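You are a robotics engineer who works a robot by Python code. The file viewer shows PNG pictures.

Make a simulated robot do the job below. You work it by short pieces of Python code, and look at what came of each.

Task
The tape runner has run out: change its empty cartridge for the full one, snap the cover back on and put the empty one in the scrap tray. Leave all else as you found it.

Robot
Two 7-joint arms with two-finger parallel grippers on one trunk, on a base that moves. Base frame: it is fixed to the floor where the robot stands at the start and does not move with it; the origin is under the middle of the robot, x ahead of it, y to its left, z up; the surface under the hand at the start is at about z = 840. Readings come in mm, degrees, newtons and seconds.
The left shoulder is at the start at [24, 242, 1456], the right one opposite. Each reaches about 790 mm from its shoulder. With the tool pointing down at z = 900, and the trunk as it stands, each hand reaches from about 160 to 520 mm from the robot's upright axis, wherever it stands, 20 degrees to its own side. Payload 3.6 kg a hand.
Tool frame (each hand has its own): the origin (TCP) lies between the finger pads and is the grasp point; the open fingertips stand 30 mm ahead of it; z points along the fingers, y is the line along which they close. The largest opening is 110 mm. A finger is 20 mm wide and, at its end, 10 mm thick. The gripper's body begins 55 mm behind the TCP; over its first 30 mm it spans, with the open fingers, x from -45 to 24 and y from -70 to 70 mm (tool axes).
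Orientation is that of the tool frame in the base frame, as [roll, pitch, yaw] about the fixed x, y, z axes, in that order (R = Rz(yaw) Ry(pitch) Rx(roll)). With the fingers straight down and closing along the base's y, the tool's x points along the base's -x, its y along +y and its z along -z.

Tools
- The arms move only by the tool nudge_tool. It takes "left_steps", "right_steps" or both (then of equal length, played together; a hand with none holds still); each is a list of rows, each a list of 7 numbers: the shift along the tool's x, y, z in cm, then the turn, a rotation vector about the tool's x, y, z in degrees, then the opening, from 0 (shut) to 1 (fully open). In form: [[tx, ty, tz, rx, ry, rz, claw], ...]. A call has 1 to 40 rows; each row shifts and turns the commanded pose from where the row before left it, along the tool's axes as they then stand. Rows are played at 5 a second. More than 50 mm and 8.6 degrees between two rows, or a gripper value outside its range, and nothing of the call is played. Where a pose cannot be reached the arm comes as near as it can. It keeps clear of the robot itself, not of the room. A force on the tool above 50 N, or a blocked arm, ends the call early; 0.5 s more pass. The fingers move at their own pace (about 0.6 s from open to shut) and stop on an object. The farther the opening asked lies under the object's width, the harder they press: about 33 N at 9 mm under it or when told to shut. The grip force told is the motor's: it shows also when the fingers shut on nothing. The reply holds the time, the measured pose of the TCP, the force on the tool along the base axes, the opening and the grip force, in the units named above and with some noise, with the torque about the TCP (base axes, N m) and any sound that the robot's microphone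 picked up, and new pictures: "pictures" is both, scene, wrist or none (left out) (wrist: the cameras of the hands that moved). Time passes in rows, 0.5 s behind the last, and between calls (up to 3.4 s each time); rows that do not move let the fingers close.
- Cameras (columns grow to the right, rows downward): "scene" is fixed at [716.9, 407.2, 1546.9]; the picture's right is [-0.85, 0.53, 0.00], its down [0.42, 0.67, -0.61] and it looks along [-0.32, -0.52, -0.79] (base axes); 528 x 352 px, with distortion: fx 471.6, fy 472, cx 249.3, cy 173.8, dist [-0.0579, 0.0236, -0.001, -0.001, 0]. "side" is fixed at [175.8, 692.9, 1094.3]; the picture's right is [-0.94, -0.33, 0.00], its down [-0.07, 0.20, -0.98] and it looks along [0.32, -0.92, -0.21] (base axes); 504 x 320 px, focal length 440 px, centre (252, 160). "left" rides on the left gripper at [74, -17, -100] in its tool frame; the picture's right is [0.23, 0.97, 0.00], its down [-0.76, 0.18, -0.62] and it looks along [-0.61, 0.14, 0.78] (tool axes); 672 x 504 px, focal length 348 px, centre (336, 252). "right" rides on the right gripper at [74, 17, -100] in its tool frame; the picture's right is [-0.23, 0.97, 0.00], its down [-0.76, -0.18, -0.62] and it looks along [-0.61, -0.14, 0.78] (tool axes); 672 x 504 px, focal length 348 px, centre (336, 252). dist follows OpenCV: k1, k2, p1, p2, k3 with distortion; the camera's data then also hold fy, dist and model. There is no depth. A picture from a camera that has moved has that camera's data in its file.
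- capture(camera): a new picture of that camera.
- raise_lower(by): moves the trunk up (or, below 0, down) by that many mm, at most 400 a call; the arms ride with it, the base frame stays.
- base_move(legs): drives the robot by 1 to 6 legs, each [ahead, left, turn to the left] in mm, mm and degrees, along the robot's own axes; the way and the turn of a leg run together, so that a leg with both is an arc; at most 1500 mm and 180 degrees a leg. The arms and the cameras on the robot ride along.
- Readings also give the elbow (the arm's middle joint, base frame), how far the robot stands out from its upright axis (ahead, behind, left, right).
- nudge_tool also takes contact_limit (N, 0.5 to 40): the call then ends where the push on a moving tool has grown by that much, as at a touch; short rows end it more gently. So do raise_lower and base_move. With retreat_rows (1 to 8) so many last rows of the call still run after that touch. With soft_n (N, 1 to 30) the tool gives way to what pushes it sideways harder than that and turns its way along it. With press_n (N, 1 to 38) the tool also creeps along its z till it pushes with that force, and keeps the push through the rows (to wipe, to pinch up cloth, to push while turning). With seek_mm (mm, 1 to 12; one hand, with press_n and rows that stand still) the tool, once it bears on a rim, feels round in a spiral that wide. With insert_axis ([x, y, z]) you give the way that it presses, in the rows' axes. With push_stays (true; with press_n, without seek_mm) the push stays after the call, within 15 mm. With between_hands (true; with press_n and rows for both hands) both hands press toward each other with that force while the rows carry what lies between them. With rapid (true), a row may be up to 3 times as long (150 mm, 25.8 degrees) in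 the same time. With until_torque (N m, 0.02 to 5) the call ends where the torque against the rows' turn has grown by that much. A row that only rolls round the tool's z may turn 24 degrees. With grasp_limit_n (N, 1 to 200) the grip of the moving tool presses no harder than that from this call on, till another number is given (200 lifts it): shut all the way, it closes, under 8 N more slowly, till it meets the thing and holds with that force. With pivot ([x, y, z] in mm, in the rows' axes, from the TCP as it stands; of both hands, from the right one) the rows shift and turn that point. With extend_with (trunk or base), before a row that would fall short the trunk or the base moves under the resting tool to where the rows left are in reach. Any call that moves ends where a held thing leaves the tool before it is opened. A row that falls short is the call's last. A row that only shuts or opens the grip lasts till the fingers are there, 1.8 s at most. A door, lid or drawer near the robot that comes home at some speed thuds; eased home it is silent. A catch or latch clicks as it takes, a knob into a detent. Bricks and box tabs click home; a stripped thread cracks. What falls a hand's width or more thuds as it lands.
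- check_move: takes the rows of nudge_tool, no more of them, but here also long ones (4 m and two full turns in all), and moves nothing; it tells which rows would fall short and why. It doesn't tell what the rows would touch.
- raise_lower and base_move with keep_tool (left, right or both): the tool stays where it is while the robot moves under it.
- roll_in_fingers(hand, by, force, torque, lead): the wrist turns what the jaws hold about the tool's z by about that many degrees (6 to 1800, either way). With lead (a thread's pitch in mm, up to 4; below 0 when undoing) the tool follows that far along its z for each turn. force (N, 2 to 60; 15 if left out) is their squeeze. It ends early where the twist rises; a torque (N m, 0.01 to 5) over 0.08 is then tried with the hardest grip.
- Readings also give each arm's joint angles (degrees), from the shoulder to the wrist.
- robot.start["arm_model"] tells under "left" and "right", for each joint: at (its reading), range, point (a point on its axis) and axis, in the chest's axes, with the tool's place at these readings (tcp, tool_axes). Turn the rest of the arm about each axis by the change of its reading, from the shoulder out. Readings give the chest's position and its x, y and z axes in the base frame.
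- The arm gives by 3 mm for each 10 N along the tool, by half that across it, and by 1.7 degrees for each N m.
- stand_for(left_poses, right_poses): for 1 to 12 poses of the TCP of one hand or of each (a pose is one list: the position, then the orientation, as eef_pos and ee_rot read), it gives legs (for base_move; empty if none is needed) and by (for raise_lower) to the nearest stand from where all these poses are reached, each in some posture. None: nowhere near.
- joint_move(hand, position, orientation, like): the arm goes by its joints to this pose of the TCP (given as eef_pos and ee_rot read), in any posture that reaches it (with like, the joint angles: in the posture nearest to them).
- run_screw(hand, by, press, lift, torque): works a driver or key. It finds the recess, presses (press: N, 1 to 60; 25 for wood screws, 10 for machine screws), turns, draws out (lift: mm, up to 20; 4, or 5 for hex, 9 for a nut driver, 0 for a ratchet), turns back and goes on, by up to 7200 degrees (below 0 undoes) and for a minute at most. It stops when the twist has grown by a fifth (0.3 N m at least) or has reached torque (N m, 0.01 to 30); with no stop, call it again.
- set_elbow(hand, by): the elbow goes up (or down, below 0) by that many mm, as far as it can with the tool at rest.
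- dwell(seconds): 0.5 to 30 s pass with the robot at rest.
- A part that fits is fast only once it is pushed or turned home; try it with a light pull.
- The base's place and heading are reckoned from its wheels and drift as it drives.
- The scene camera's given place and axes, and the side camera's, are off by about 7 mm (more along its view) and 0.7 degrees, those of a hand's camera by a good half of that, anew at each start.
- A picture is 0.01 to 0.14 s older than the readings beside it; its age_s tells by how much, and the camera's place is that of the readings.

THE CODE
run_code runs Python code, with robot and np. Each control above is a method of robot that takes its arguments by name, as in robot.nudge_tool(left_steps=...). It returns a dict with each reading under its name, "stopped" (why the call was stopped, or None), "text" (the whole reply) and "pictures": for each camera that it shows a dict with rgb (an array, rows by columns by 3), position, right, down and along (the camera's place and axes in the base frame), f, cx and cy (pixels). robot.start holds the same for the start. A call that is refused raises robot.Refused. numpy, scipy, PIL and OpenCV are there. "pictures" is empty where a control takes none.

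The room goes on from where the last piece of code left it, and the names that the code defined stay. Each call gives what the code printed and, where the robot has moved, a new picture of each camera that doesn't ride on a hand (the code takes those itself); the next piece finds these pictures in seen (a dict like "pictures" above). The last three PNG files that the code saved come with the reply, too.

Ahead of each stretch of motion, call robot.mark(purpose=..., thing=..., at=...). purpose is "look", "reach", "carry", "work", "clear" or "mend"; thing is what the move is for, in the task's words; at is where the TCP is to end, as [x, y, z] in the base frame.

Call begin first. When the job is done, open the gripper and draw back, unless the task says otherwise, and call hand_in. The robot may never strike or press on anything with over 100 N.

Request:
begin()

```text
The code runs in /workdir/runs/start0.
t: 0.0
left_eef_pos: [367.6, 184.1, 981.0]
left_ee_rot: [-180.0, 0.0, -179.9]
left_force: [-0.8, -0.2, -0.2]
left_ft_torque: [-0.04, 0.0, -0.02]
left_opening: 110.1
left_finger_force: 0.0
left_joint angles: [5.8, -3.5, -6.7, 94.7, 40.8, -124.8, 50.2]
left_elbow: [82.7, 221.0, 1145.6]
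right_eef_pos: [385.1, -145.4, 1031.1]
right_ee_rot: [180.0, 0.0, 180.0]
right_force: [0.0, -0.4, -0.4]
right_ft_torque: [0.02, -0.02, -0.01]
right_opening: 109.6
right_finger_force: 0.0
right_joint angles: [70.0, 32.3, -106.7, 97.5, -134.8, 77.9, -129.3]
right_elbow: [283.0, -386.2, 1349.5]
trunk travel left (down, up): [-569.0, 194.0]
robot x, y, heading: [-1.5, 2.1, 0.1]
stands out: [444.0, 270.0, 298.0, 456.0]
chest position: [4.7, -0.3, 1456.0]
chest axes: [[0.9999, 0.0, -0.0117], [0.0, 1.0, 0.0], [0.0117, 0.0, 0.9999]]
at 0 s; pictures: scene, side
```

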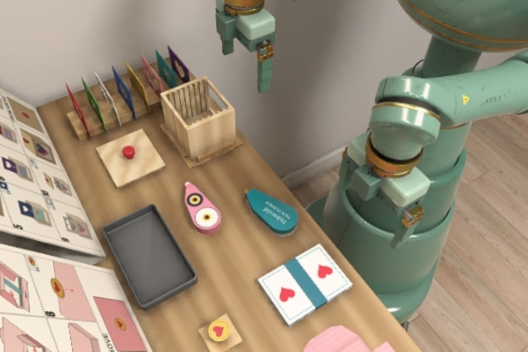

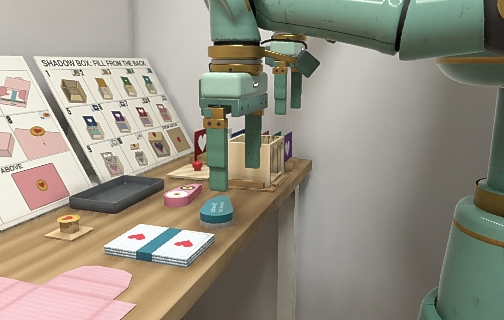

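```python
from PIL import Image
import cv2
print(robot.start.keys())
P={}
for c in ['scene','side','left','right']:
    r=robot.capture(camera=c)
    p=r['pictures'][c]; P[c]=p
    print(c,{k:(v if k!='rgb' else v.shape) for k,v in p.items()})
def save(p,name,s=2,box=None):
    im=Image.fromarray(p['rgb'] if isinstance(p,dict) else p)
    if box: im=im.crop(box)
    im=im.resize((int(im.width*s),int(im.height*s)),Image.LANCZOS); im.save(name)
save(P['scene'],'scene.png',3)
save(P['left'],'left.png',2)
save(P['right'],'right.png',2)
```

```text
dict_keys(['stopped', 'text', 't', 'left_eef_pos', 'left_ee_rot', 'left_force', 'left_ft_torque', 'left_opening', 'left_finger_force', 'left_joint angles', 'left_elbow', 'right_eef_pos', 'right_ee_rot', 'right_force', 'right_ft_torque', 'right_opening', 'right_finger_force', 'right_joint angles', 'right_elbow', 'trunk travel left (down, up)', 'robot x, y, heading', 'stands out', 'chest position', 'chest axes', 'pictures', 'arm_model'])
scene {'position': array([ 716.9,  407.2, 1546.9]), 'right': array([-0.849 ,  0.5284,  0.    ]), 'down': array([ 0.4177,  0.6712, -0.6124]), 'along': array([-0.3235, -0.5199, -0.7906]), 'f': 471.6, 'cx': 249.3, 'cy': 173.8, 'fy': 472.0, 'dist': array([-0.0579,  0.0236, -0.001 , -0.001 ,  0.    ]), 'model': 'radial', 'age_s': 0.024, 'rgb': (352, 528, 3)}
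side {'position': array([ 175.8,  692.9, 1094.3]), 'right': array([-0.9447, -0.328 ,  0.    ]), 'down': array([-0.0704,  0.2027, -0.9767]), 'along': array([ 0.3204, -0.9227, -0.2146]), 'f': 439.6, 'cx': 252.0, 'cy': 160.0, 'age_s': 0.022, 'rgb': (320, 504, 3)}
left {'position': array([ 293.7,  169.3, 1082.4]), 'right': array([-2.278e-01,  9.737e-01,  8.000e-04]), 'down': array([0.7621, 0.1778, 0.6226]), 'along': array([ 0.6061,  0.1425, -0.7825]), 'f': 347.5, 'cx': 336.0, 'cy': 252.0, 'age_s': 0.047, 'rgb': (504, 672, 3)}
right {'position': array([ 312.5, -130.5, 1131.6]), 'right': array([0.2261, 0.9742, 0.0012]), 'down': array([ 0.7629, -0.1778,  0.6216]), 'along': array([ 0.6056, -0.1396, -0.7834]), 'f': 347.5, 'cx': 336.0, 'cy': 252.0, 'age_s': 0.019, 'rgb': (504, 672, 3)}
at 0 s; pictures: scene.png, left.png, right.png
```

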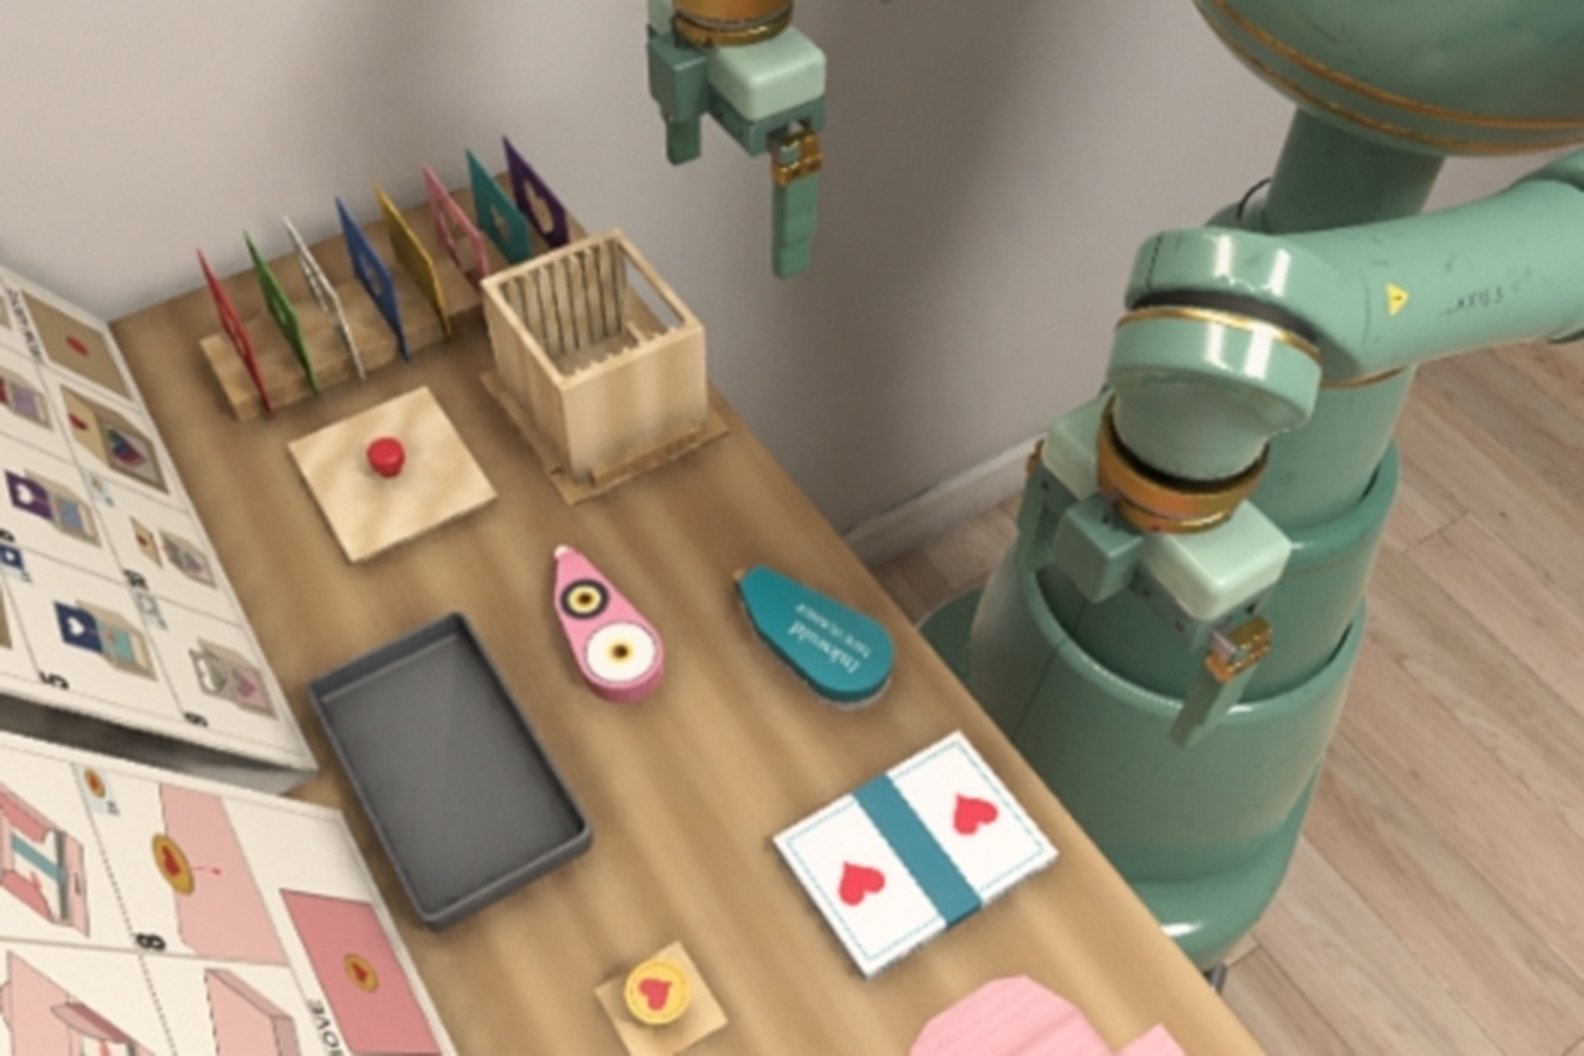

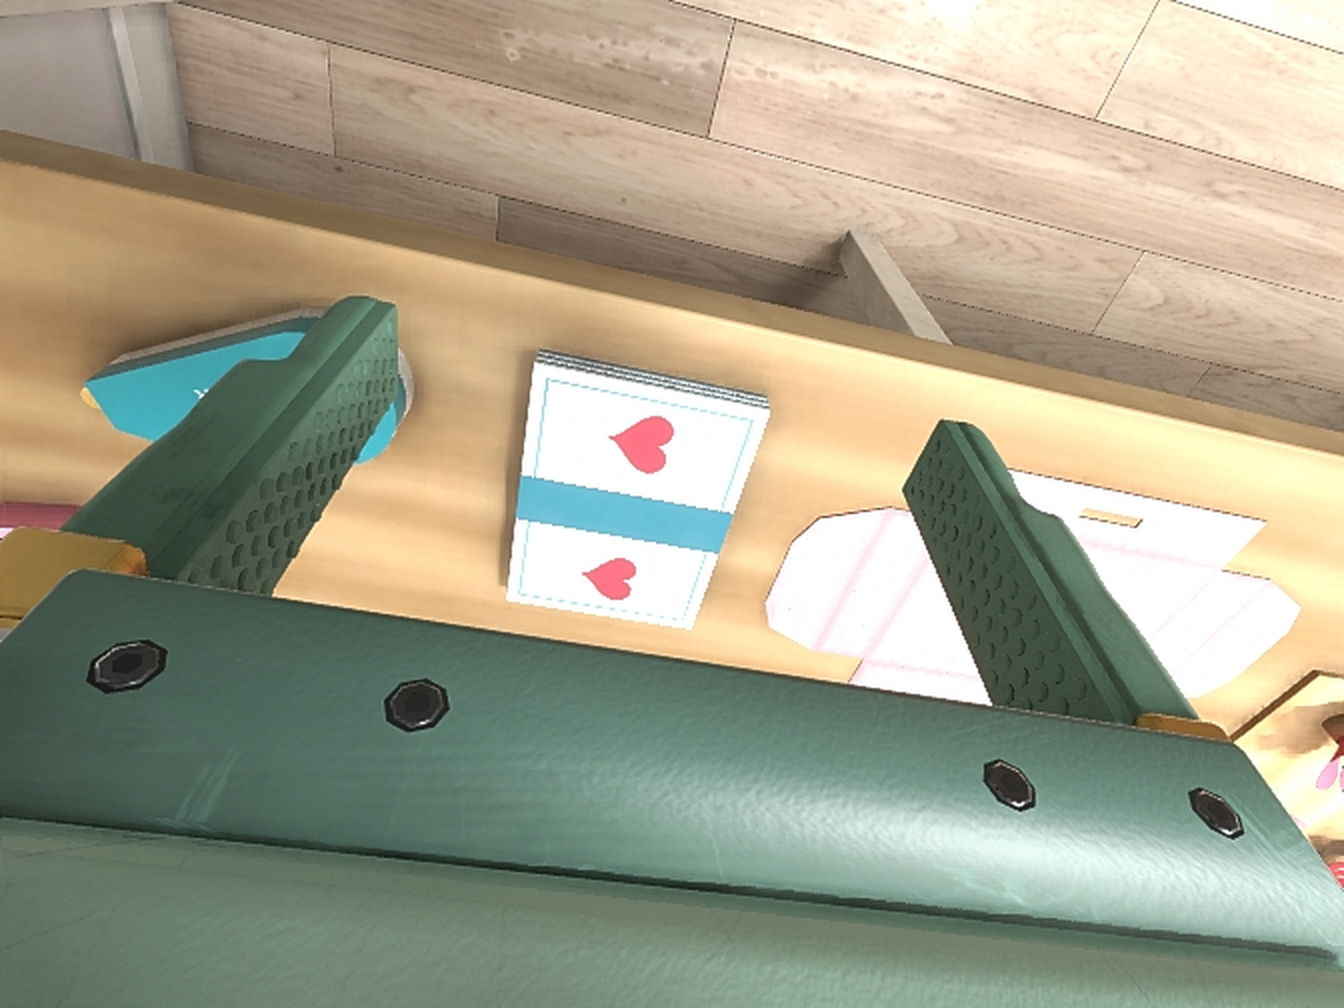

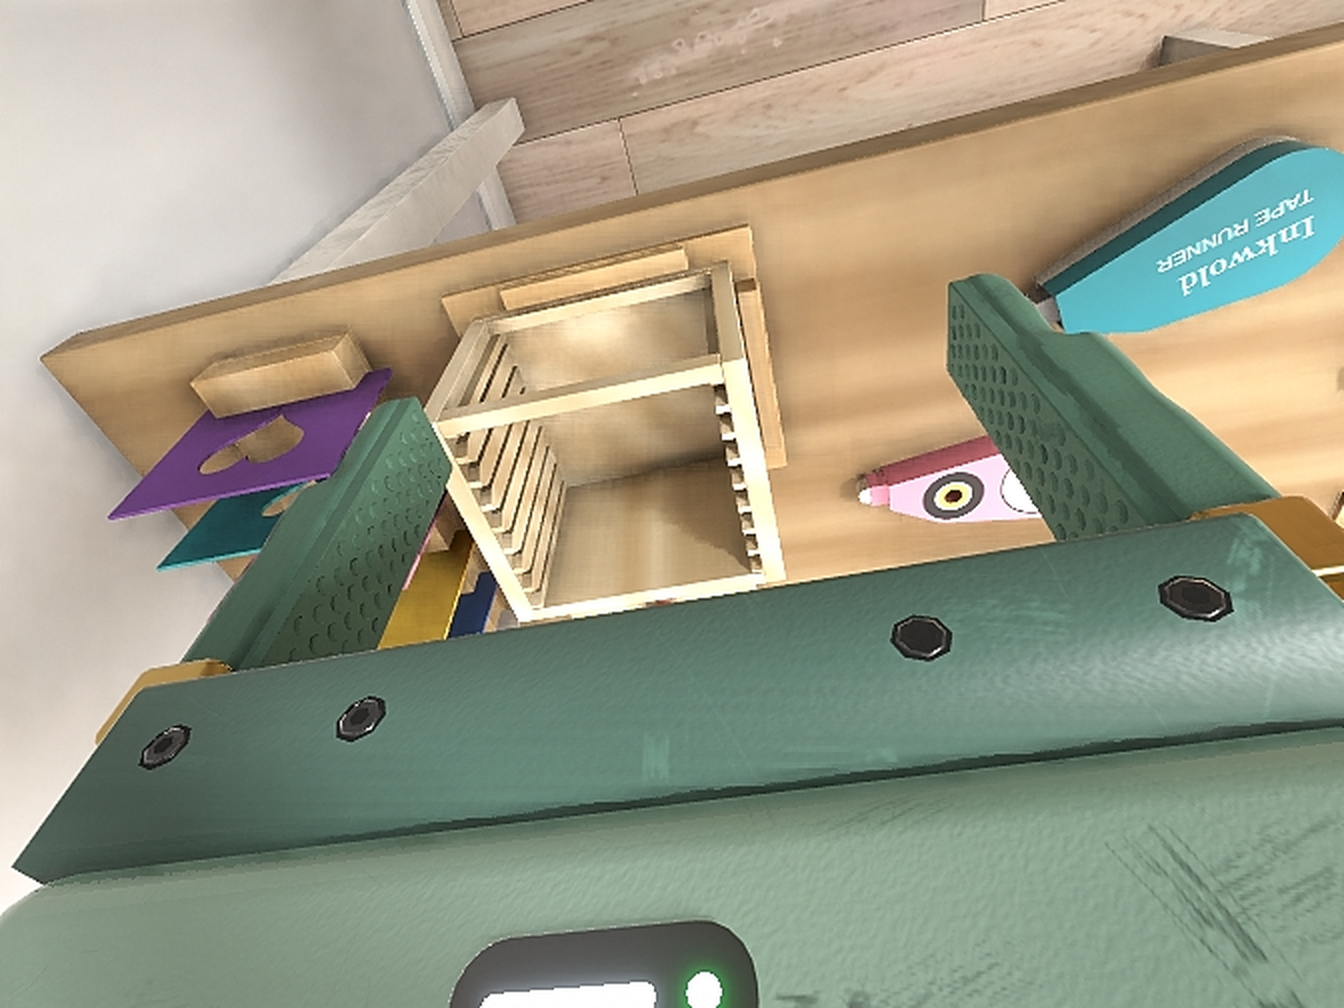

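```python
def avg(c,n=6):
    ps=[robot.capture(camera=c)['pictures'][c] for i in range(n)]
    p=dict(ps[-1]); p['rgb']=np.mean([q['rgb'].astype(float) for q in ps],0).round().astype(np.uint8)
    for k in ['position','right','down','along']:
        p[k]=np.mean([q[k] for q in ps],0)
    return p
for c in P: P[c]=avg(c)
save(P['scene'],'a.png',8,(170,165,310,250))
save(P['side'],'b.png',10,(150,170,260,240))
save(P['right'],'c.png',5,(410,50,672,280))
```

```text
at 0 s; pictures: a.png, b.png, c.png
```

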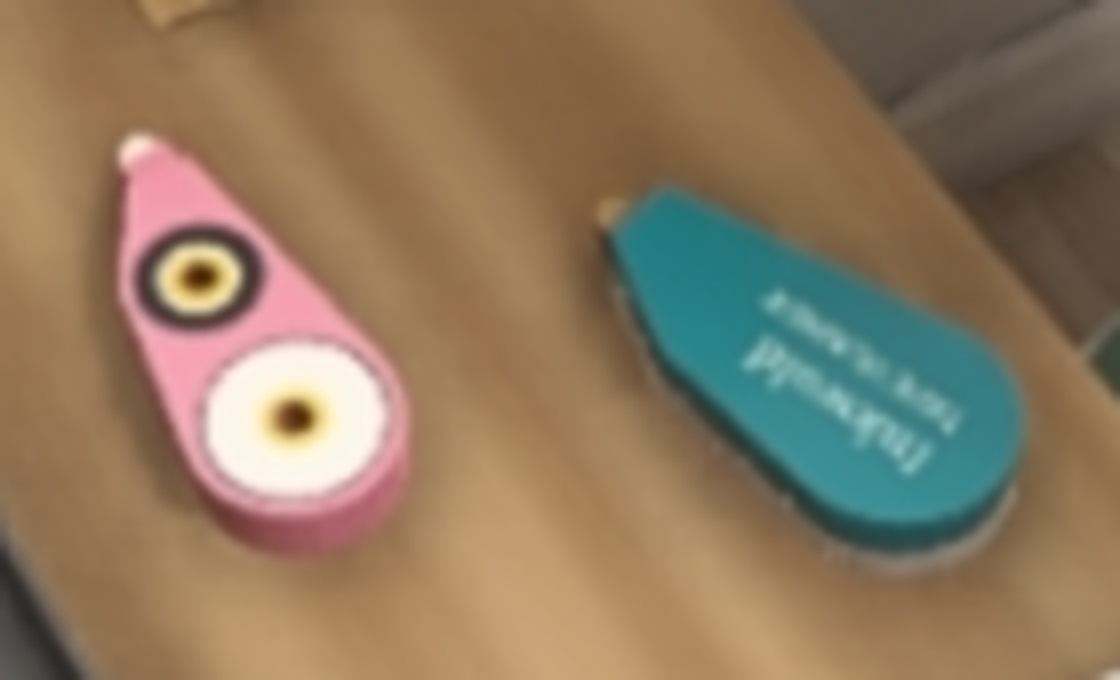

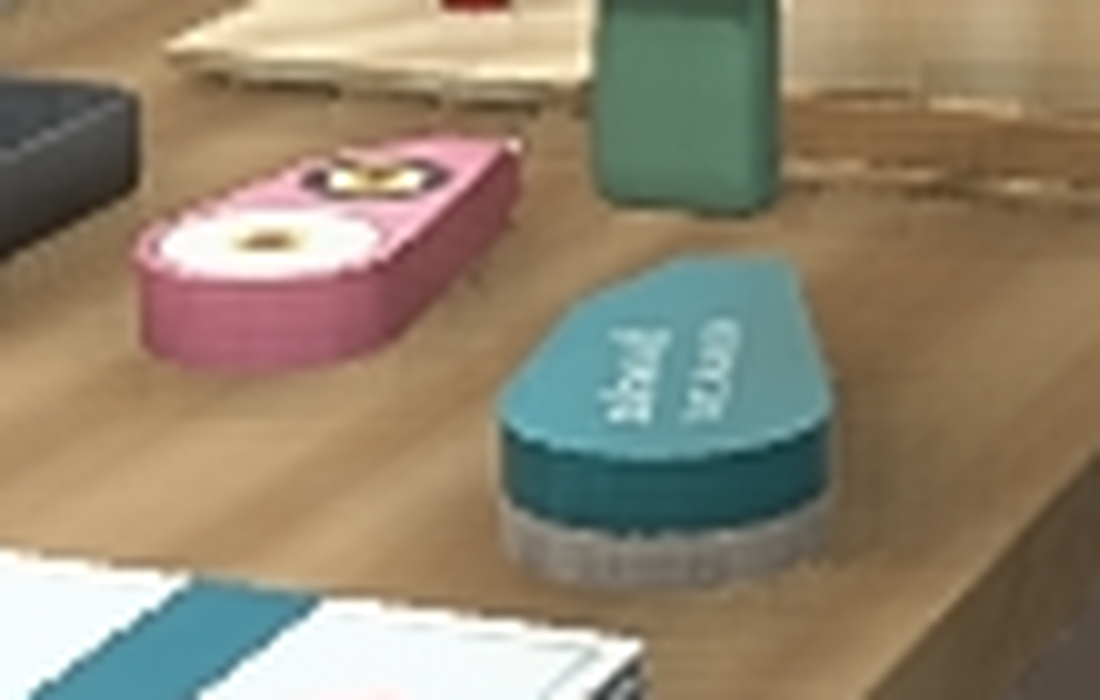

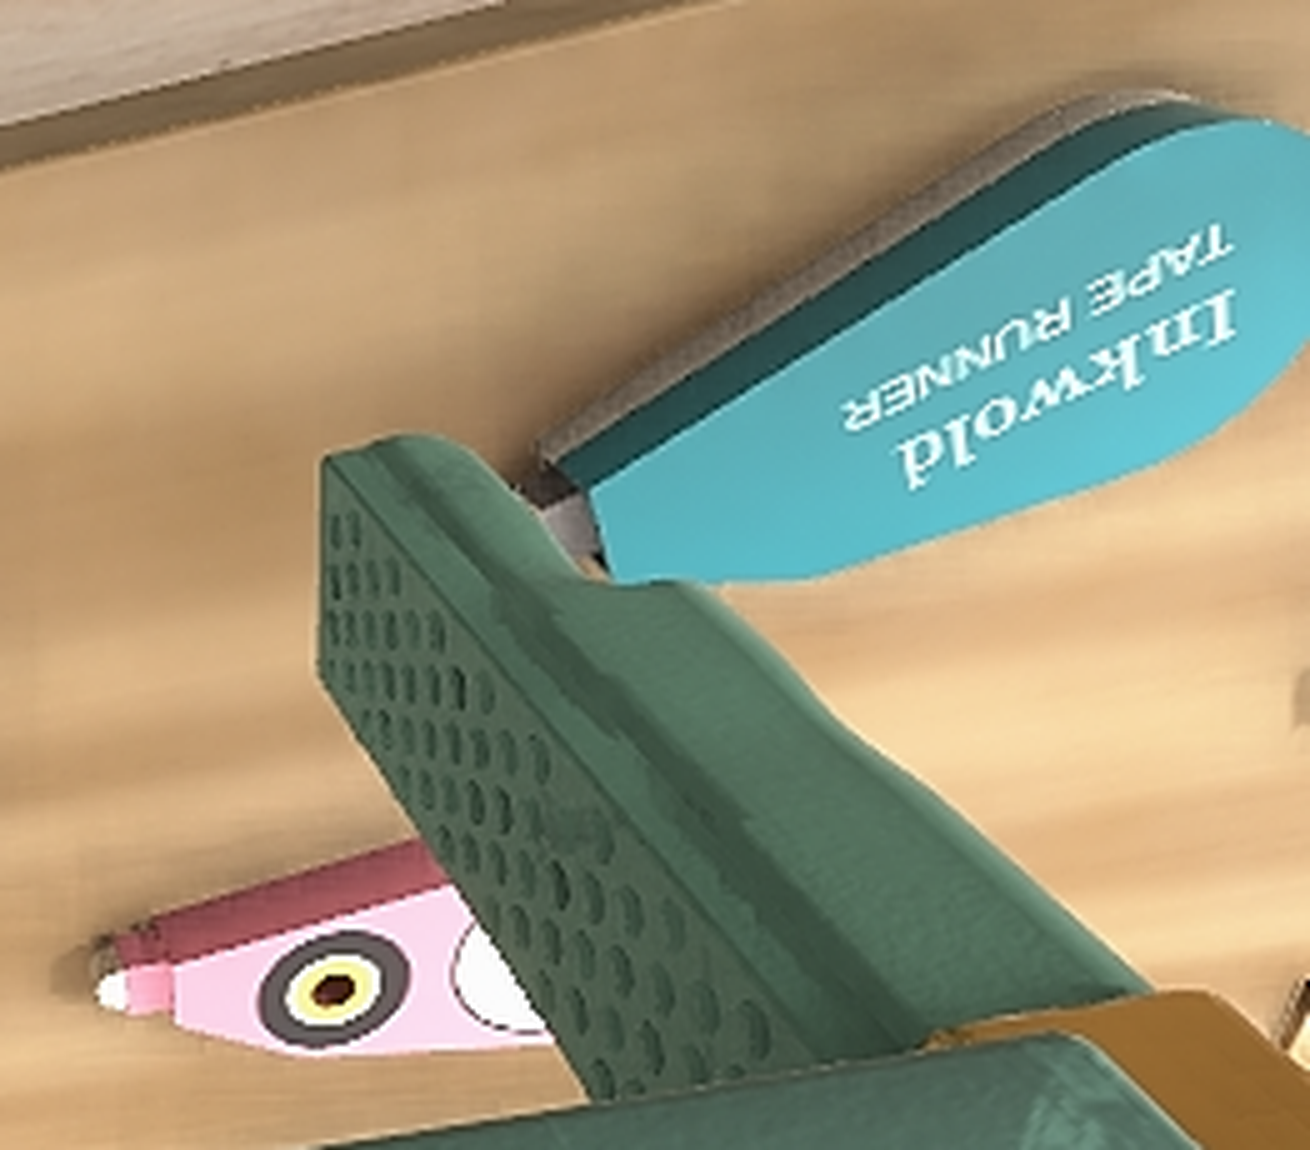

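```python
from scipy.spatial.transform import Rotation as Rot
def axes(p):
    R=np.array([p['right'],p['down'],p['along']],float)
    u,s,vt=np.linalg.svd(R); return u@vt
def KD(p):
    return np.array([[p['f'],0,p['cx']],[0,p.get('fy',p['f']),p['cy']],[0,0,1]]), np.array(p.get('dist',np.zeros(5)),float)
def ray(p,uv):
    K,D=KD(p)
    n=cv2.undistortPoints(np.array(uv,float).reshape(1,1,2),K,D).ravel()
    d=axes(p).T@np.array([n[0],n[1],1]); return np.array(p['position'],float),d/np.linalg.norm(d)
def onz(p,uv,z):
    o,d=ray(p,uv); return o+d*(z-o[2])/d[2]
def proj(p,X):
    X=np.array(X,float); c=(X-p['position'])@axes(p).T
    x=c[...,0]/c[...,2]; y=c[...,1]/c[...,2]
    K,D=KD(p); r2=x*x+y*y
    k=1+D[0]*r2+D[1]*r2**2+D[4]*r2**3
    xd=x*k+2*D[2]*x*y+D[3]*(r2+2*x*x); yd=y*k+D[2]*(r2+2*y*y)+2*D[3]*x*y
    return np.stack([K[0,0]*xd+K[0,2],K[1,1]*yd+K[1,2]],-1)
def tri(obs):
    A=np.zeros((3,3));b=np.zeros(3)
    rs=[ray(p,uv) for p,uv in obs]
    for o,d in rs:
        M=np.eye(3)-np.outer(d,d);A+=M;b+=M@o
    X=np.linalg.solve(A,b)
    return X.round(1),[round(float(np.linalg.norm(np.cross(X-o,d))),1) for o,d in rs]
def ortho(p,z,xr,yr,s=5,grid=10):
    # up = +x, left = +y
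    xs=np.arange(xr[1],xr[0],-1/s)-0.5/s; ys=np.arange(yr[1],yr[0],-1/s)-0.5/s
    X,Y=np.meshgrid(xs,ys,indexing='ij')
    uv=proj(p,np.stack([X,Y,np.full_like(X,z)],-1)).astype(np.float32)-0.5
    im=cv2.remap(p['rgb'],uv[...,0],uv[...,1],cv2.INTER_CUBIC)
    if grid:
        ov=im.copy()
        for x in range(int(np.ceil(xr[0]/grid))*grid,int(xr[1]),grid):
            r=int(round((xr[1]-x)*s)); cv2.line(ov,(0,r),(im.shape[1],r),(0,0,0),1)
        for y in range(int(np.ceil(yr[0]/grid))*grid,int(yr[1]),grid):
            c=int(round((yr[1]-y)*s)); cv2.line(ov,(c,0),(c,im.shape[0]),(0,0,0),1)
        im=cv2.addWeighted(im,0.75,ov,0.25,0)
        for x in range(int(np.ceil(xr[0]/grid))*grid,int(xr[1]),grid):
            cv2.putText(im,str(x),(0,int((xr[1]-x)*s)),0,0.4,(0,0,255),1)
        for y in range(int(np.ceil(yr[0]/grid))*grid,int(yr[1]),grid):
            cv2.putText(im,str(y),(int((yr[1]-y)*s),12),0,0.4,(0,0,255),1)
    return im
sc=lambda u,v:(P['scene'],(170+u/8,165+v/8))
sd=lambda u,v:(P['side'],(150+u/10,170+v/10))
rt=lambda u,v:(P['right'],(410+u/5,50+v/5))
print('small hub',tri([sc(199,277),sd(375,179),rt(333,990)]))
print('small hub',tri([sc(199,277),rt(333,990)]),tri([sd(375,179),rt(333,990)]))
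print('big hub',tri([sc(294,417),sd(268,242)]))
print('cover corner',tri([sc(668,181),sd(785,258),rt(591,490),(P['left'],(43,191))]))
print('cover corner',tri([rt(591,490),(P['left'],(43,191))]))
ims=[ortho(P[c],858,(310,520),(-90,130),3.5) for c in ['scene','right','left','side']]
save(np.vstack([np.hstack(ims[:2]),np.hstack(ims[2:])]),'a.png',1)
save(ortho(P['scene'],840,(250,750),(-400,450),1.8,50),'b.png',1)
save(P['left'],'c.png',6,(20,130,230,260))
```

```text
small hub (array([553.5, -40.8, 860.6]), [6.3, 8.2, 3.8])
small hub (array([548. , -43.8, 862.4]), [1.1, 1.1]) (array([558.3, -39.4, 856.4]), [4.6, 4.6])
big hub (array([554.3,   5. , 864.1]), [6.9, 6.9])
cover corner (array([454.3,  -4.4, 865.9]), [6.8, 7.5, 3.8, 1.5])
cover corner (array([454.1,  -4.4, 863.3]), [2.2, 2.2])
at 0 s; pictures: a.png, b.png, c.png
```

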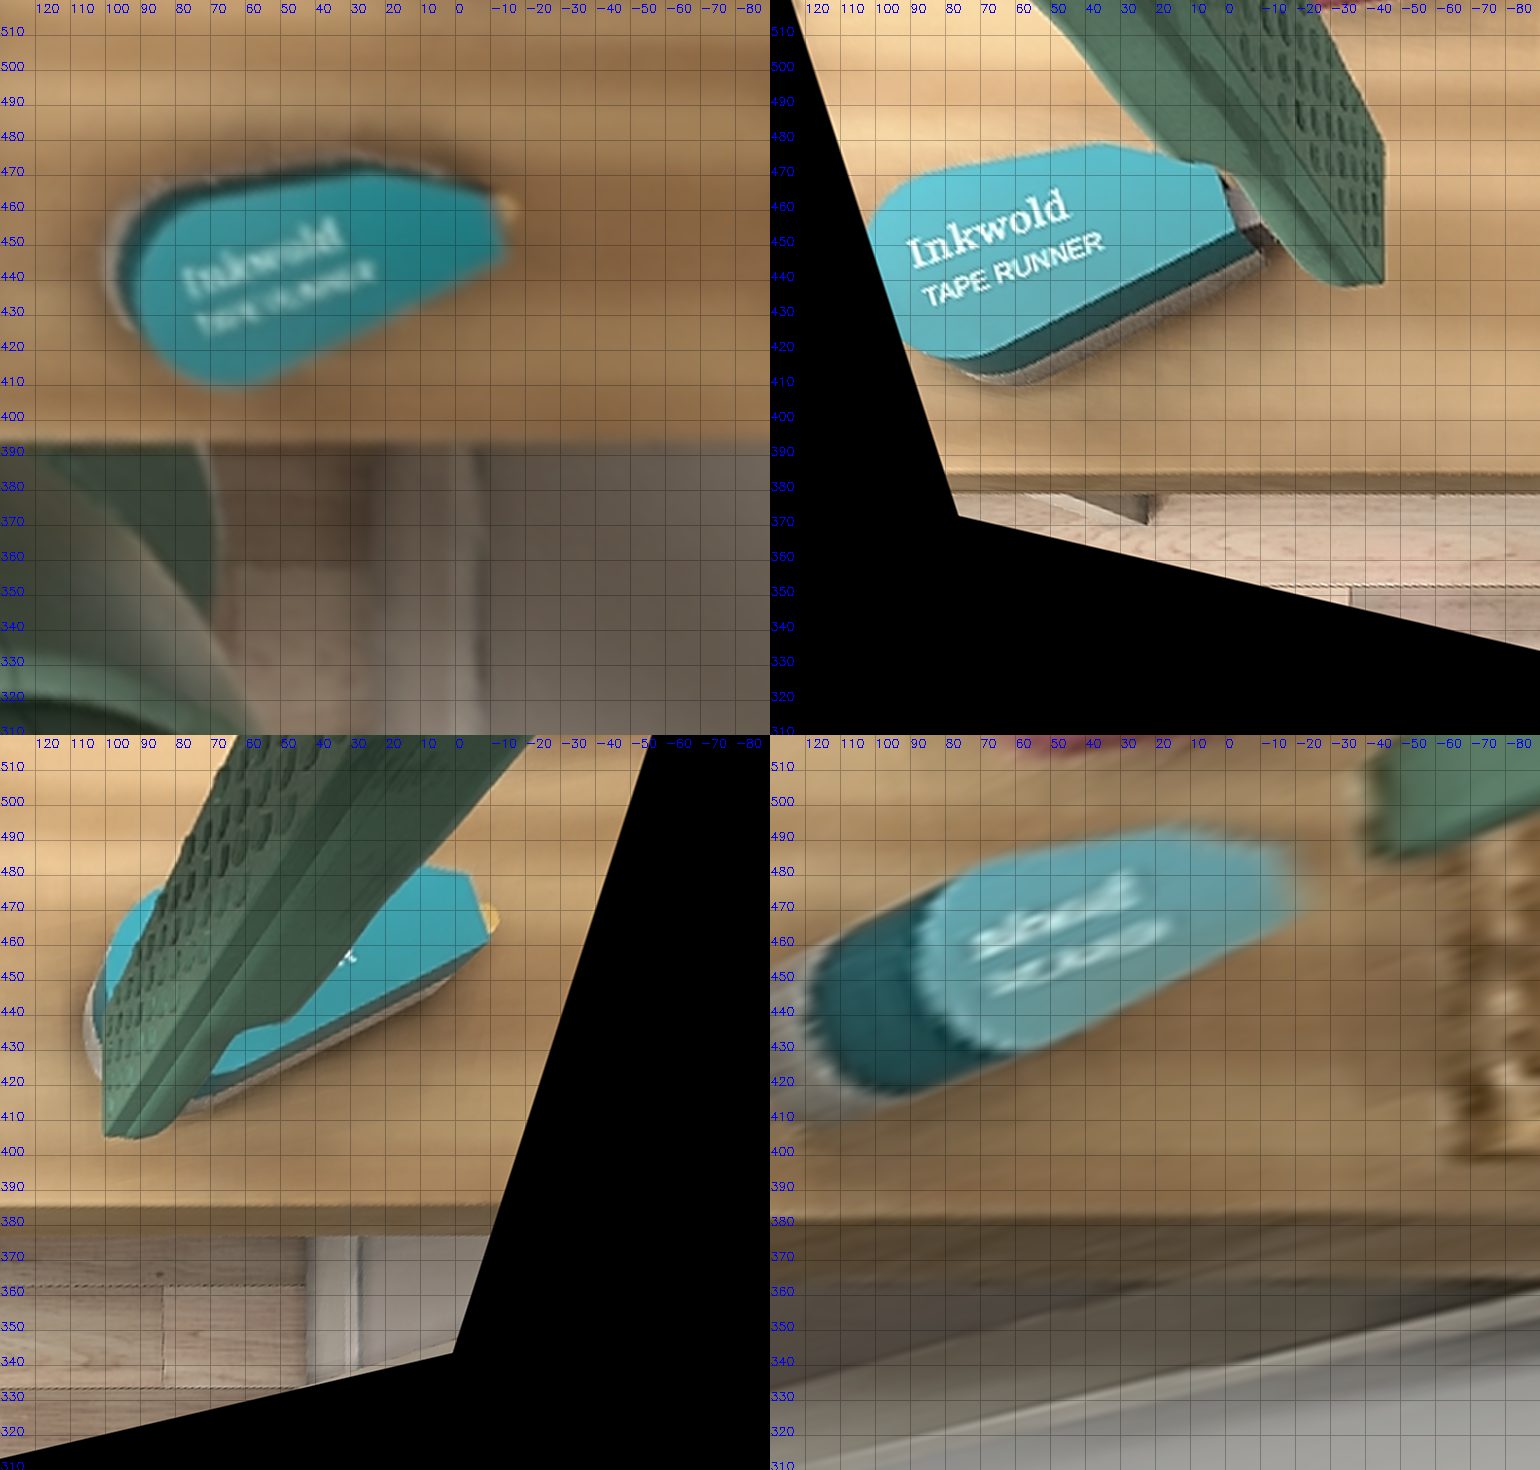

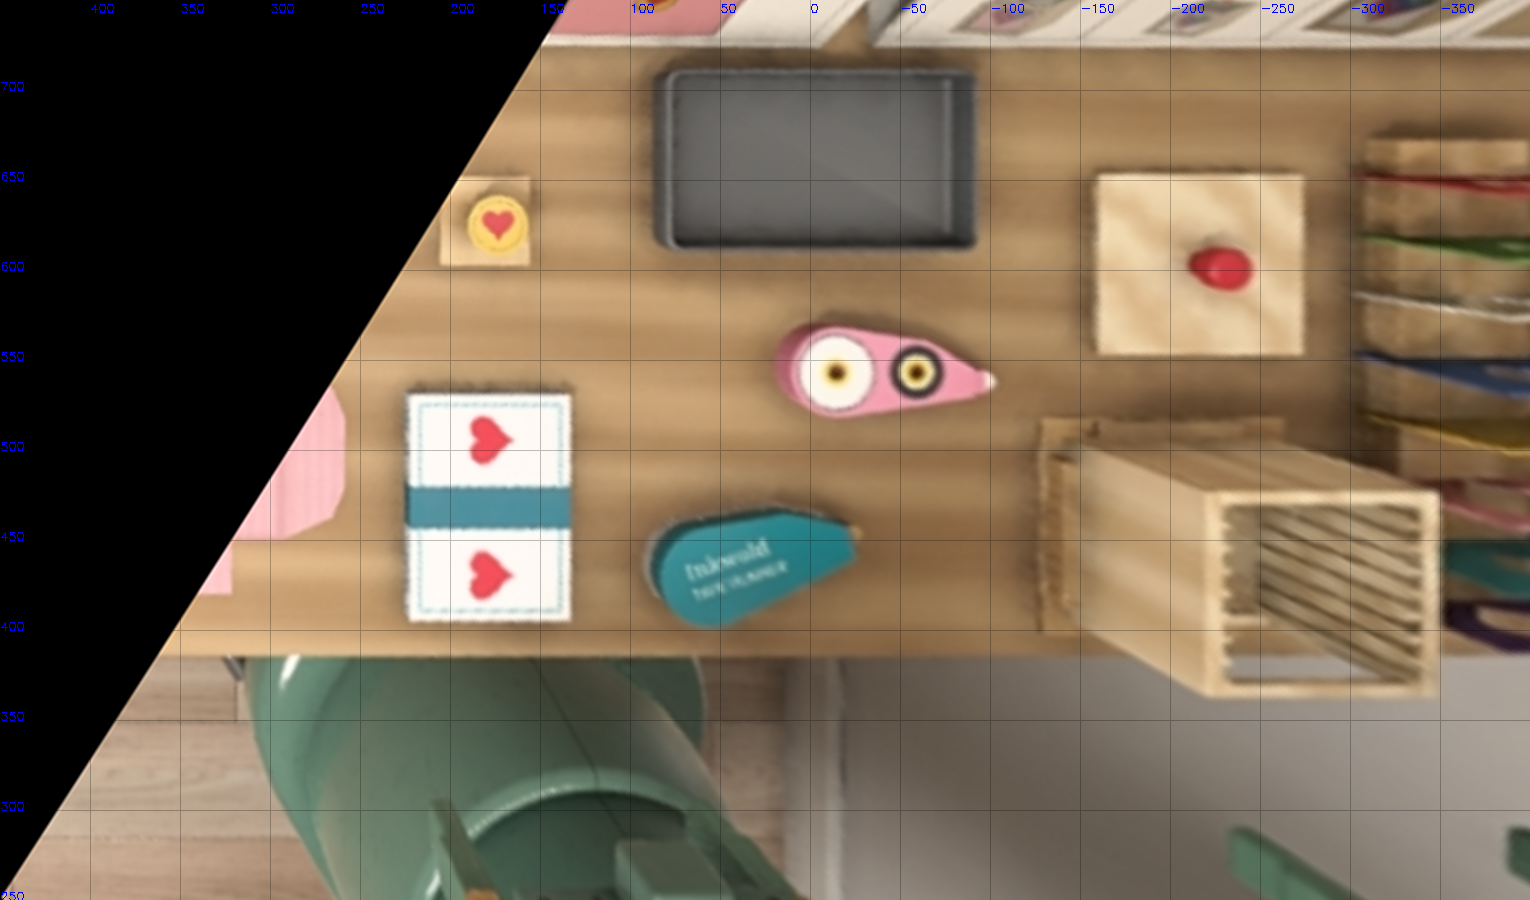

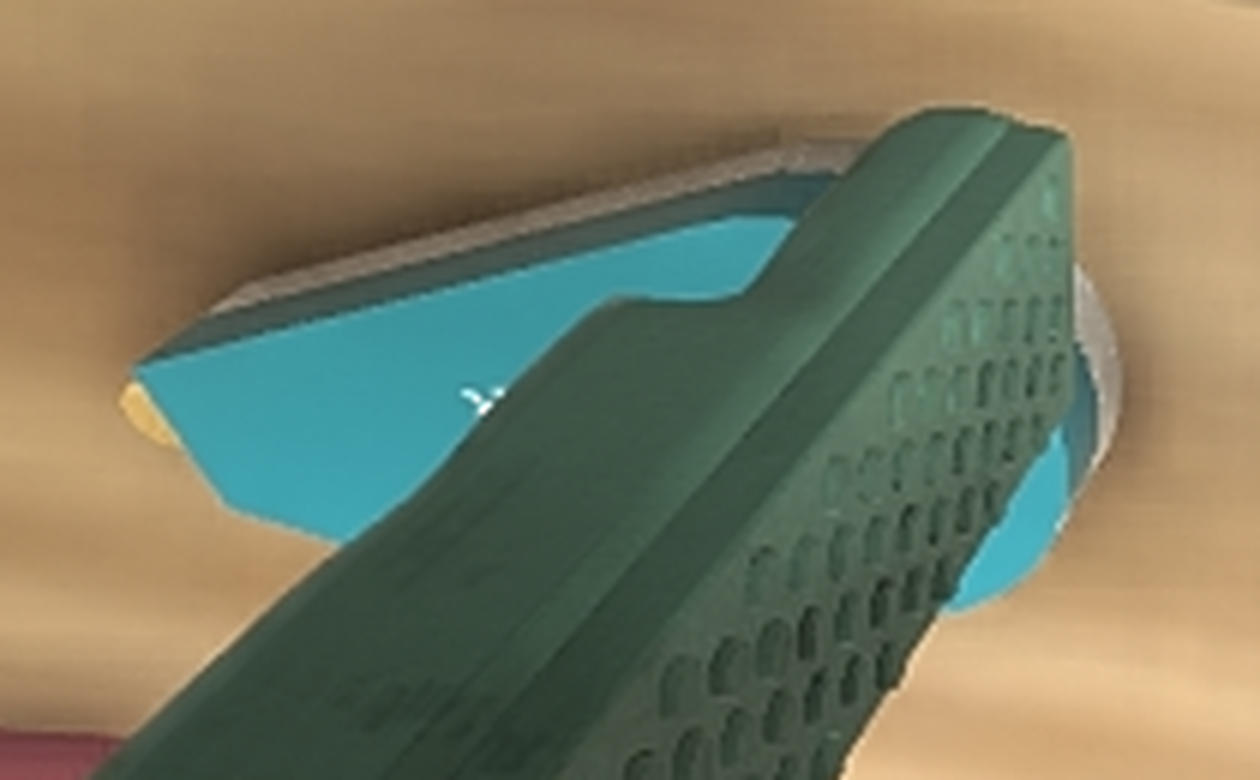

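```python
import json
am=robot.start['arm_model']
print(am)
for ry in (-72,108):
    L=[[440,70,885,180,0,108],[420,200,980,180,0,108]]
    Rr=[[440,70,880,180,0,ry],[550,0,880,180,0,ry-18],[550,0,940,180,0,ry-18],[660,20,880,180,0,ry-18],[660,20,940,180,0,ry-18]]
    print(ry,robot.stand_for(left_poses=L,right_poses=Rr))
    print(ry,robot.stand_for(left_poses=L,right_poses=Rr[:3]))
```

```text
{'left': {'at': [5.77, -3.48, -6.72, 94.73, 40.81, -124.76, 50.2], 'range': [[-66.0, 170.0], [-23.0, 147.0], [-147.0, 147.0], [2.0, 144.0], [-164.0, 164.0], [-164.0, 164.0], [-172.0, 172.0]], 'point': [[19.5, 173.7, 0.2], [19.5, 241.8, 0.2], [28.9, 236.1, -92.7], [79.7, 219.4, -306.5], [174.9, 207.1, -317.7], [366.0, 185.3, -280.7], [366.6, 185.3, -335.7]], 'axis': [[0.0, -1.0, 0.0], [0.9949, 0.0, 0.1009], [-0.1007, 0.0608, 0.9931], [-0.1225, -0.9913, 0.0483], [-0.9757, 0.1113, -0.1888], [-0.6711, -0.5542, 0.4924], [-0.0117, 0.0, 0.9999]], 'slides': [False, False, False, False, False, False, False], 'tcp': [368.2, 185.3, -470.7], 'tool_axes': [[-0.9999, 0.0001, -0.0117], [0.0001, 1.0, 0.0], [0.0117, 0.0, -0.9999]]}, 'right': {'at': [70.02, 32.34, -106.74, 97.48, -134.79, 77.92, -129.33], 'range': [[-66.0, 170.0], [-23.0, 147.0], [-147.0, 147.0], [2.0, 144.0], [-164.0, 164.0], [-164.0, 164.0], [-172.0, 172.0]], 'point': [[19.5, -173.6, 0.3], [19.5, -241.6, 0.3], [93.8, -291.7, -26.7], [278.4, -385.0, -102.7], [328.3, -317.0, -150.0], [382.5, -146.3, -229.1], [383.1, -146.3, -284.1]], 'axis': [[0.0, -1.0, 0.0], [-0.3413, 0.0, -0.94], [0.7941, -0.535, -0.2883], [0.4717, 0.2433, 0.8475], [0.2766, 0.8718, -0.4042], [-0.6639, 0.5489, -0.5079], [0.0114, -0.0003, -0.9999]], 'slides': [False, False, False, False, False, False, False], 'tcp': [384.7, -146.4, -419.1], 'tool_axes': [[-0.9999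, 0.0004, -0.0114], [0.0004, 1.0, -0.0003], [0.0114, -0.0003, -0.9999]]}}
-72 {'stopped': None, 'text': 'legs: [[75.0, 150.0, 0.0]]\nby: -400.0', 'legs': [[75.0, 150.0, 0.0]], 'by': -400.0, 'pictures': {}}
-72 {'stopped': None, 'text': 'legs: [[75.0, 0.0, 0.0]]\nby: -300.0', 'legs': [[75.0, 0.0, 0.0]], 'by': -300.0, 'pictures': {}}
108 {'stopped': None, 'text': 'legs: [[75.0, 150.0, 0.0]]\nby: -400.0', 'legs': [[75.0, 150.0, 0.0]], 'by': -400.0, 'pictures': {}}
108 {'stopped': None, 'text': 'legs: [[75.0, 0.0, 0.0]]\nby: -300.0', 'legs': [[75.0, 0.0, 0.0]], 'by': -300.0, 'pictures': {}}
at 0 s; pictures: scene, side
```

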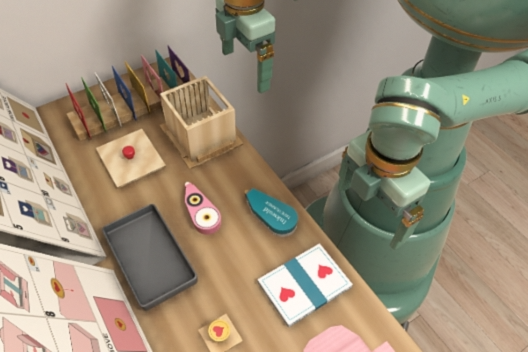

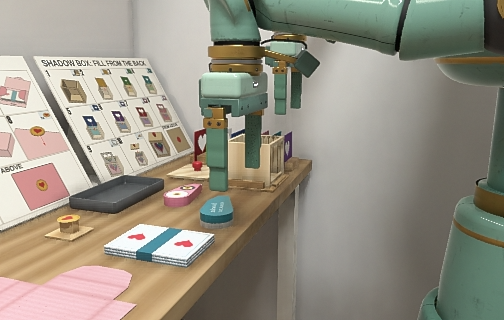

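```python
print('leg',onz(P['left'],(427,118),0),onz(P['right'],(584,20),0),onz(P['right'],(256,52),0))
print('box top corners',tri([(P['scene'],(703/3,324/3)),(P['right'],(742/2,352/2))]),tri([(P['scene'],(560/3,390/3)),(P['right'],(785/2,583/2))]))
print('tray rim',[onz(P['scene'],np.array(uv)/3,860).round() for uv in [(458,611),(308,685),(432,920),(594,830)]])
print('base front', onz(P['scene'],(918/3,625/3),250),onz(P['scene'],(1215/3,975/3),100))
save(P['side'],'a.png',3)
```

```text
leg [561.09105315 517.49768094   0.        ] [555.97644731 506.69817492   0.        ] [ 426.04119042 -389.78213216    0.        ]
box top corners (array([ 410.5, -132.7,  940.2]), [2.4, 2.4]) (array([ 510.1, -131.7,  939.6]), [1.1, 1.1])
tray rim [array([615., -78., 860.]), array([709., -77., 860.]), array([707.,  88., 860.]), array([613.,  87., 860.])]
base front [ 103.46196232 -224.71837133  250.        ] [ 26.62009466 224.19305271 100.        ]
at 0 s; pictures: a.png
```

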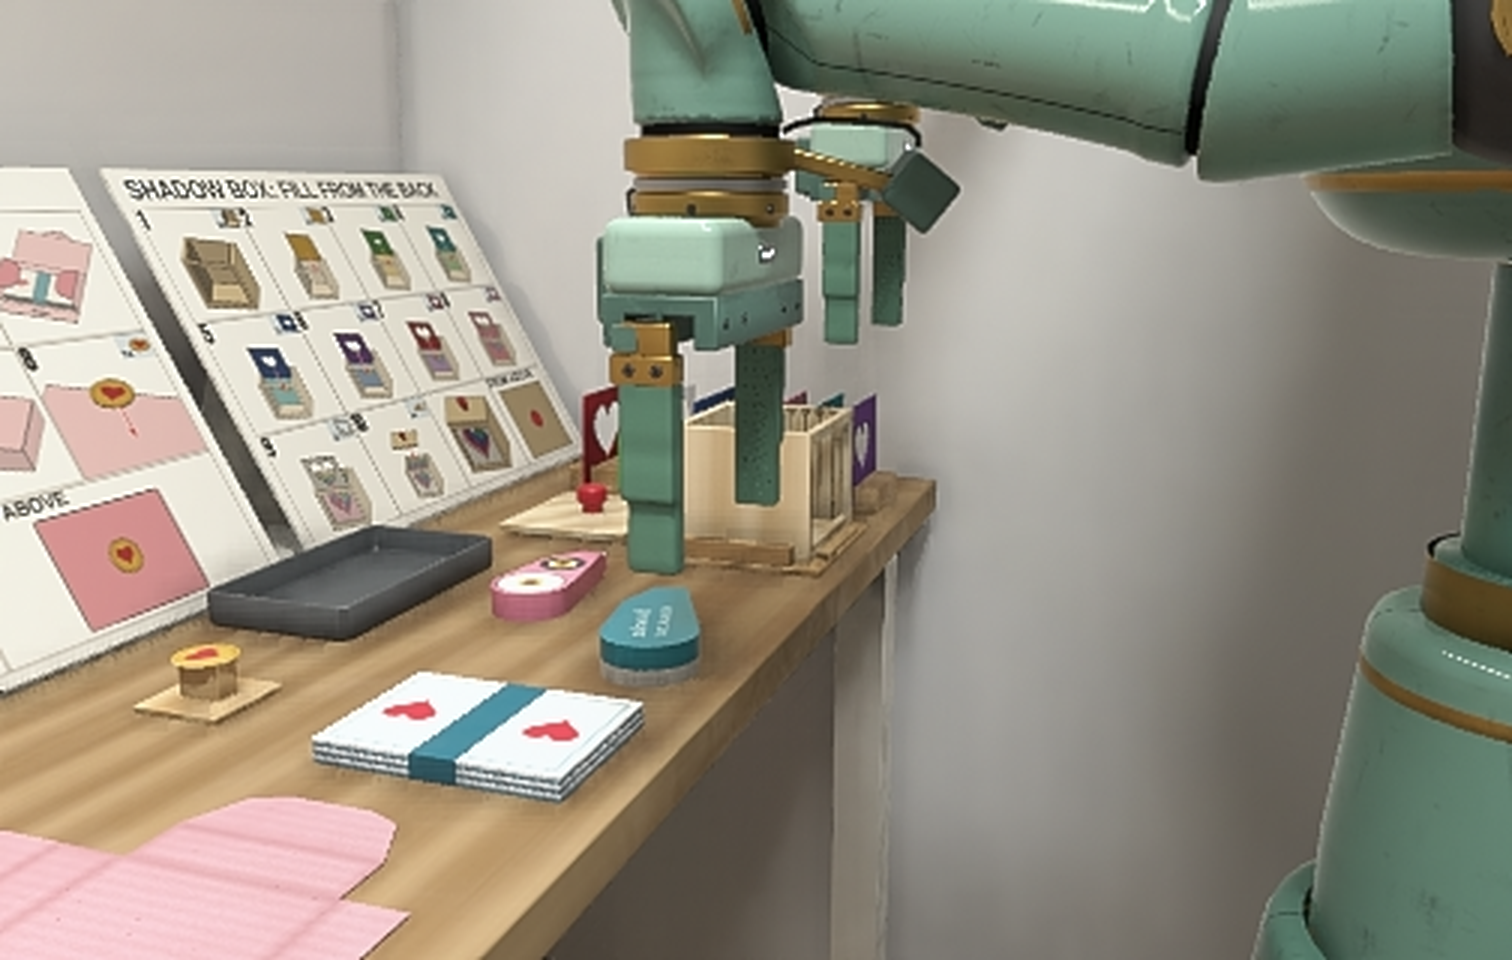

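```python
from scipy.optimize import least_squares
def fk(h,q,pts=False):
    m=am[h]; R=np.eye(3); t=np.zeros(3); out=[]
    for i in range(7):
        a=np.array(m['axis'][i]); a=a/np.linalg.norm(a); p=np.array(m['point'][i])
        out.append(R@p+t)
        Ri=Rot.from_rotvec(a*np.radians(q[i]-m['at'][i])).as_matrix()
        t=t+R@(p-Ri@p); R=R@Ri
    T=R@np.array(m['tcp'])+t; A=R@np.array(m['tool_axes']).T
    return (T,A,out) if pts else (T,A)
def RY(yaw): return Rot.from_euler('xyz',[180,0,yaw],degrees=True).as_matrix()
CA=np.array(robot.start['chest axes']).T
def ik(h,pos,R,q0,chest):
    rg=np.array(am[h]['range'])
    def f(q):
        T,A=fk(h,q)
        return np.r_[CA@T+chest-pos, 300*Rot.from_matrix(R.T@A).as_rotvec(),0.03*(q-q0)]
    s=least_squares(f,np.clip(q0,rg[:,0]+3.1,rg[:,1]-3.1),bounds=(rg[:,0]+3,rg[:,1]-3))
    return s.x,np.linalg.norm(s.fun[:6])
def sim(h,wps,chest):
    q=np.array(am[h]['at']); 
    for a,b in zip(wps[:-1],wps[1:]):
        e=0
        for s in np.linspace(0,1,8):
            w=np.array(a)*(1-s)+np.array(b)*s
            q,er=ik(h,w[:3],RY(w[3]),q,chest); e=max(e,er)
        print(h,b,q.round(),round(e,1),'elbow',(CA@fk(h,q,True)[2][3]+chest).round())
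for dx,dy,dz in [(160,70,-170)]:
    ch=np.array(robot.start['chest position'])+[dx,dy,dz]
    sim('left',[[368+dx,184+dy,981,180],[440,72,940,108],[440,72,882,108],[440,240,980,108]],ch)
    for y in (288,108):
        sim('right',[[385+dx,-145+dy,1031,180],[440,72,940,y],[440,72,880,y],[550,0,880,y-18],[660,35,930,y-18],[660,35,880,y-18]],ch)
```

```text
left [440, 72, 940, 108] [  -2.  -20.  -33.  112.   51. -161.   23.] 47.5 elbow [196. 190. 997.]
left [440, 72, 882, 108] [   1.  -13.  -36.  105.   51. -150.   22.] 20.4 elbow [212. 225. 986.]
left [440, 240, 980, 108] [  -9.  -20.   -8.  134.   46. -161.  -11.] 52.7 elbow [164. 201. 993.]
right [440, 72, 940, 288] [ 116.  -18. -144.  116. -102.   29. -169.] 21.1 elbow [ 457.  -58. 1389.]
right [440, 72, 880, 288] [ 101.  -14. -144.  109. -116.   39. -169.] 22.5 elbow [ 483.  -81. 1315.]
right [550, 0, 880, 270] [  98.    4. -144.  103. -118.   41. -169.] 51.9 elbow [ 497. -175. 1302.]
right [660, 35, 930, 270] [ 103.   -0. -144.   95. -112.   37. -169.] 111.9 elbow [ 494. -155. 1332.]
right [660, 35, 880, 270] [  96.    0. -144.   89. -117.   37. -169.] 111.9 elbow [ 497. -155. 1290.]
right [440, 72, 940, 108] [  64.   13.  -95.  111. -152.  108.  -44.] 0.0 elbow [ 461. -216. 1147.]
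right [440, 72, 880, 108] [  58.   13.  -98.  104. -155.  101.  -44.] 0.0 elbow [ 444. -214. 1115.]
right [550, 0, 880, 90] [  59.   22.  -89.   92. -149.   97.  -48.] 0.0 elbow [ 441. -260. 1130.]
right [660, 35, 930, 90] [  69.    7.  -85.   61. -140.   98.  -65.] 0.0 elbow [ 476. -180. 1172.]
right [660, 35, 880, 90] [  64.    4.  -85.   52. -140.   92.  -67.] 0.0 elbow [ 465. -162. 1148.]
at 0 s; pictures: none, as the robot has not moved
```

```python
def pose(r,h): return np.array(r[h+'_eef_pos'],float),Rot.from_euler('xyz',r[h+'_ee_rot'],degrees=True).as_matrix()
def step(p0,R0,p1,R1,claw):
    return [*map(float,R0.T@(np.array(p1)-p0)/10),*map(float,np.degrees(Rot.from_matrix(R0.T@R1).as_rotvec())),float(claw)]
def chk(h,wps,off=(0,0,0),r=None):
    p,R=pose(r or robot.start,h); rows=[]
    for w in wps:
        p1=np.array(w[:3],float)-off; R1=RY(w[3]) if np.isscalar(w[3]) else w[3]
        rows.append(step(p,R,p1,R1,0.7)); p,R=p1,R1
    return robot.check_move(**{h+'_steps':rows})['text']
for off in [(160,70,-170),(160,0,-100)]:
    dx,dy,dz=off; print(off)
    print('L',chk('left',[[368+dx,184+dy,981,180],[440,72,940,108],[440,72,882,108],[460,240,980,108],[550,0,930,90],[550,0,880,90],[655,50,930,90],[655,50,880,90]],off))
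    print('L',chk('left',[[368+dx,184+dy,981,180],[440,72,940,288],[440,72,882,288],[460,240,980,288],[550,0,930,270],[550,0,880,270],[655,50,930,270],[655,50,880,270]],off))
    for y in (288,108):
        print('R',y,chk('right',[[385+dx,-145+dy,1031,180],[440,72,940,y],[440,72,880,y],[550,0,880,y-18],[655,25,930,y-18],[655,25,880,y-18]],off))
```

```text
(160, 70, -170)
L left hand would fall short: row 5, 6 (row 5: the arm would meet the robot's body; short by 17.0 mm and 1.0 degrees; another posture of the arm reaches the last pose; with extend_with the robot looks for a place from which the rows are in reach)
L left hand would fall short: row 2, 3, 4, 5, 6, 7, 8 (row 2: joint 3, 7 at its end (1 is at the shoulder); short by 85.0 mm and 45.0 degrees; another posture of the arm reaches the last pose; with extend_with the robot looks for a place from which the rows are in reach)
R 288 right hand would fall short: row 2, 3, 4, 5, 6 (row 2: joint 3, 7 at its end (1 is at the shoulder); short by 30.0 mm and 16.0 degrees; another posture of the arm reaches the last pose; with extend_with the robot looks for a place from which the rows are in reach)
R 108 every row is in reach
(160, 0, -100)
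L every row is in reach
L left hand would fall short: row 2, 3, 4, 5 (row 2: the arm would meet the robot's body; short by 32.0 mm and 25.0 degrees; another posture of the arm reaches the last pose; with extend_with the robot looks for a place from which the rows are in reach)
R 288 right hand would fall short: row 2, 3, 4, 5, 6 (row 2: joint 3, 7 at its end (1 is at the shoulder); short by 45.0 mm and 19.0 degrees; the last pose is in reach with the trunk moved by -150.0 mm; with extend_with the robot looks for a place from which the rows are in reach)
R 108 right hand would fall short: row 2, 3, 6 (row 2: the arm would meet the other arm; short by 15.0 mm and 4.0 degrees; the last pose is in reach with the trunk moved by -150.0 mm; with extend_with the robot looks for a place from which the rows are in reach)
at 0 s; pictures: scene, side
```

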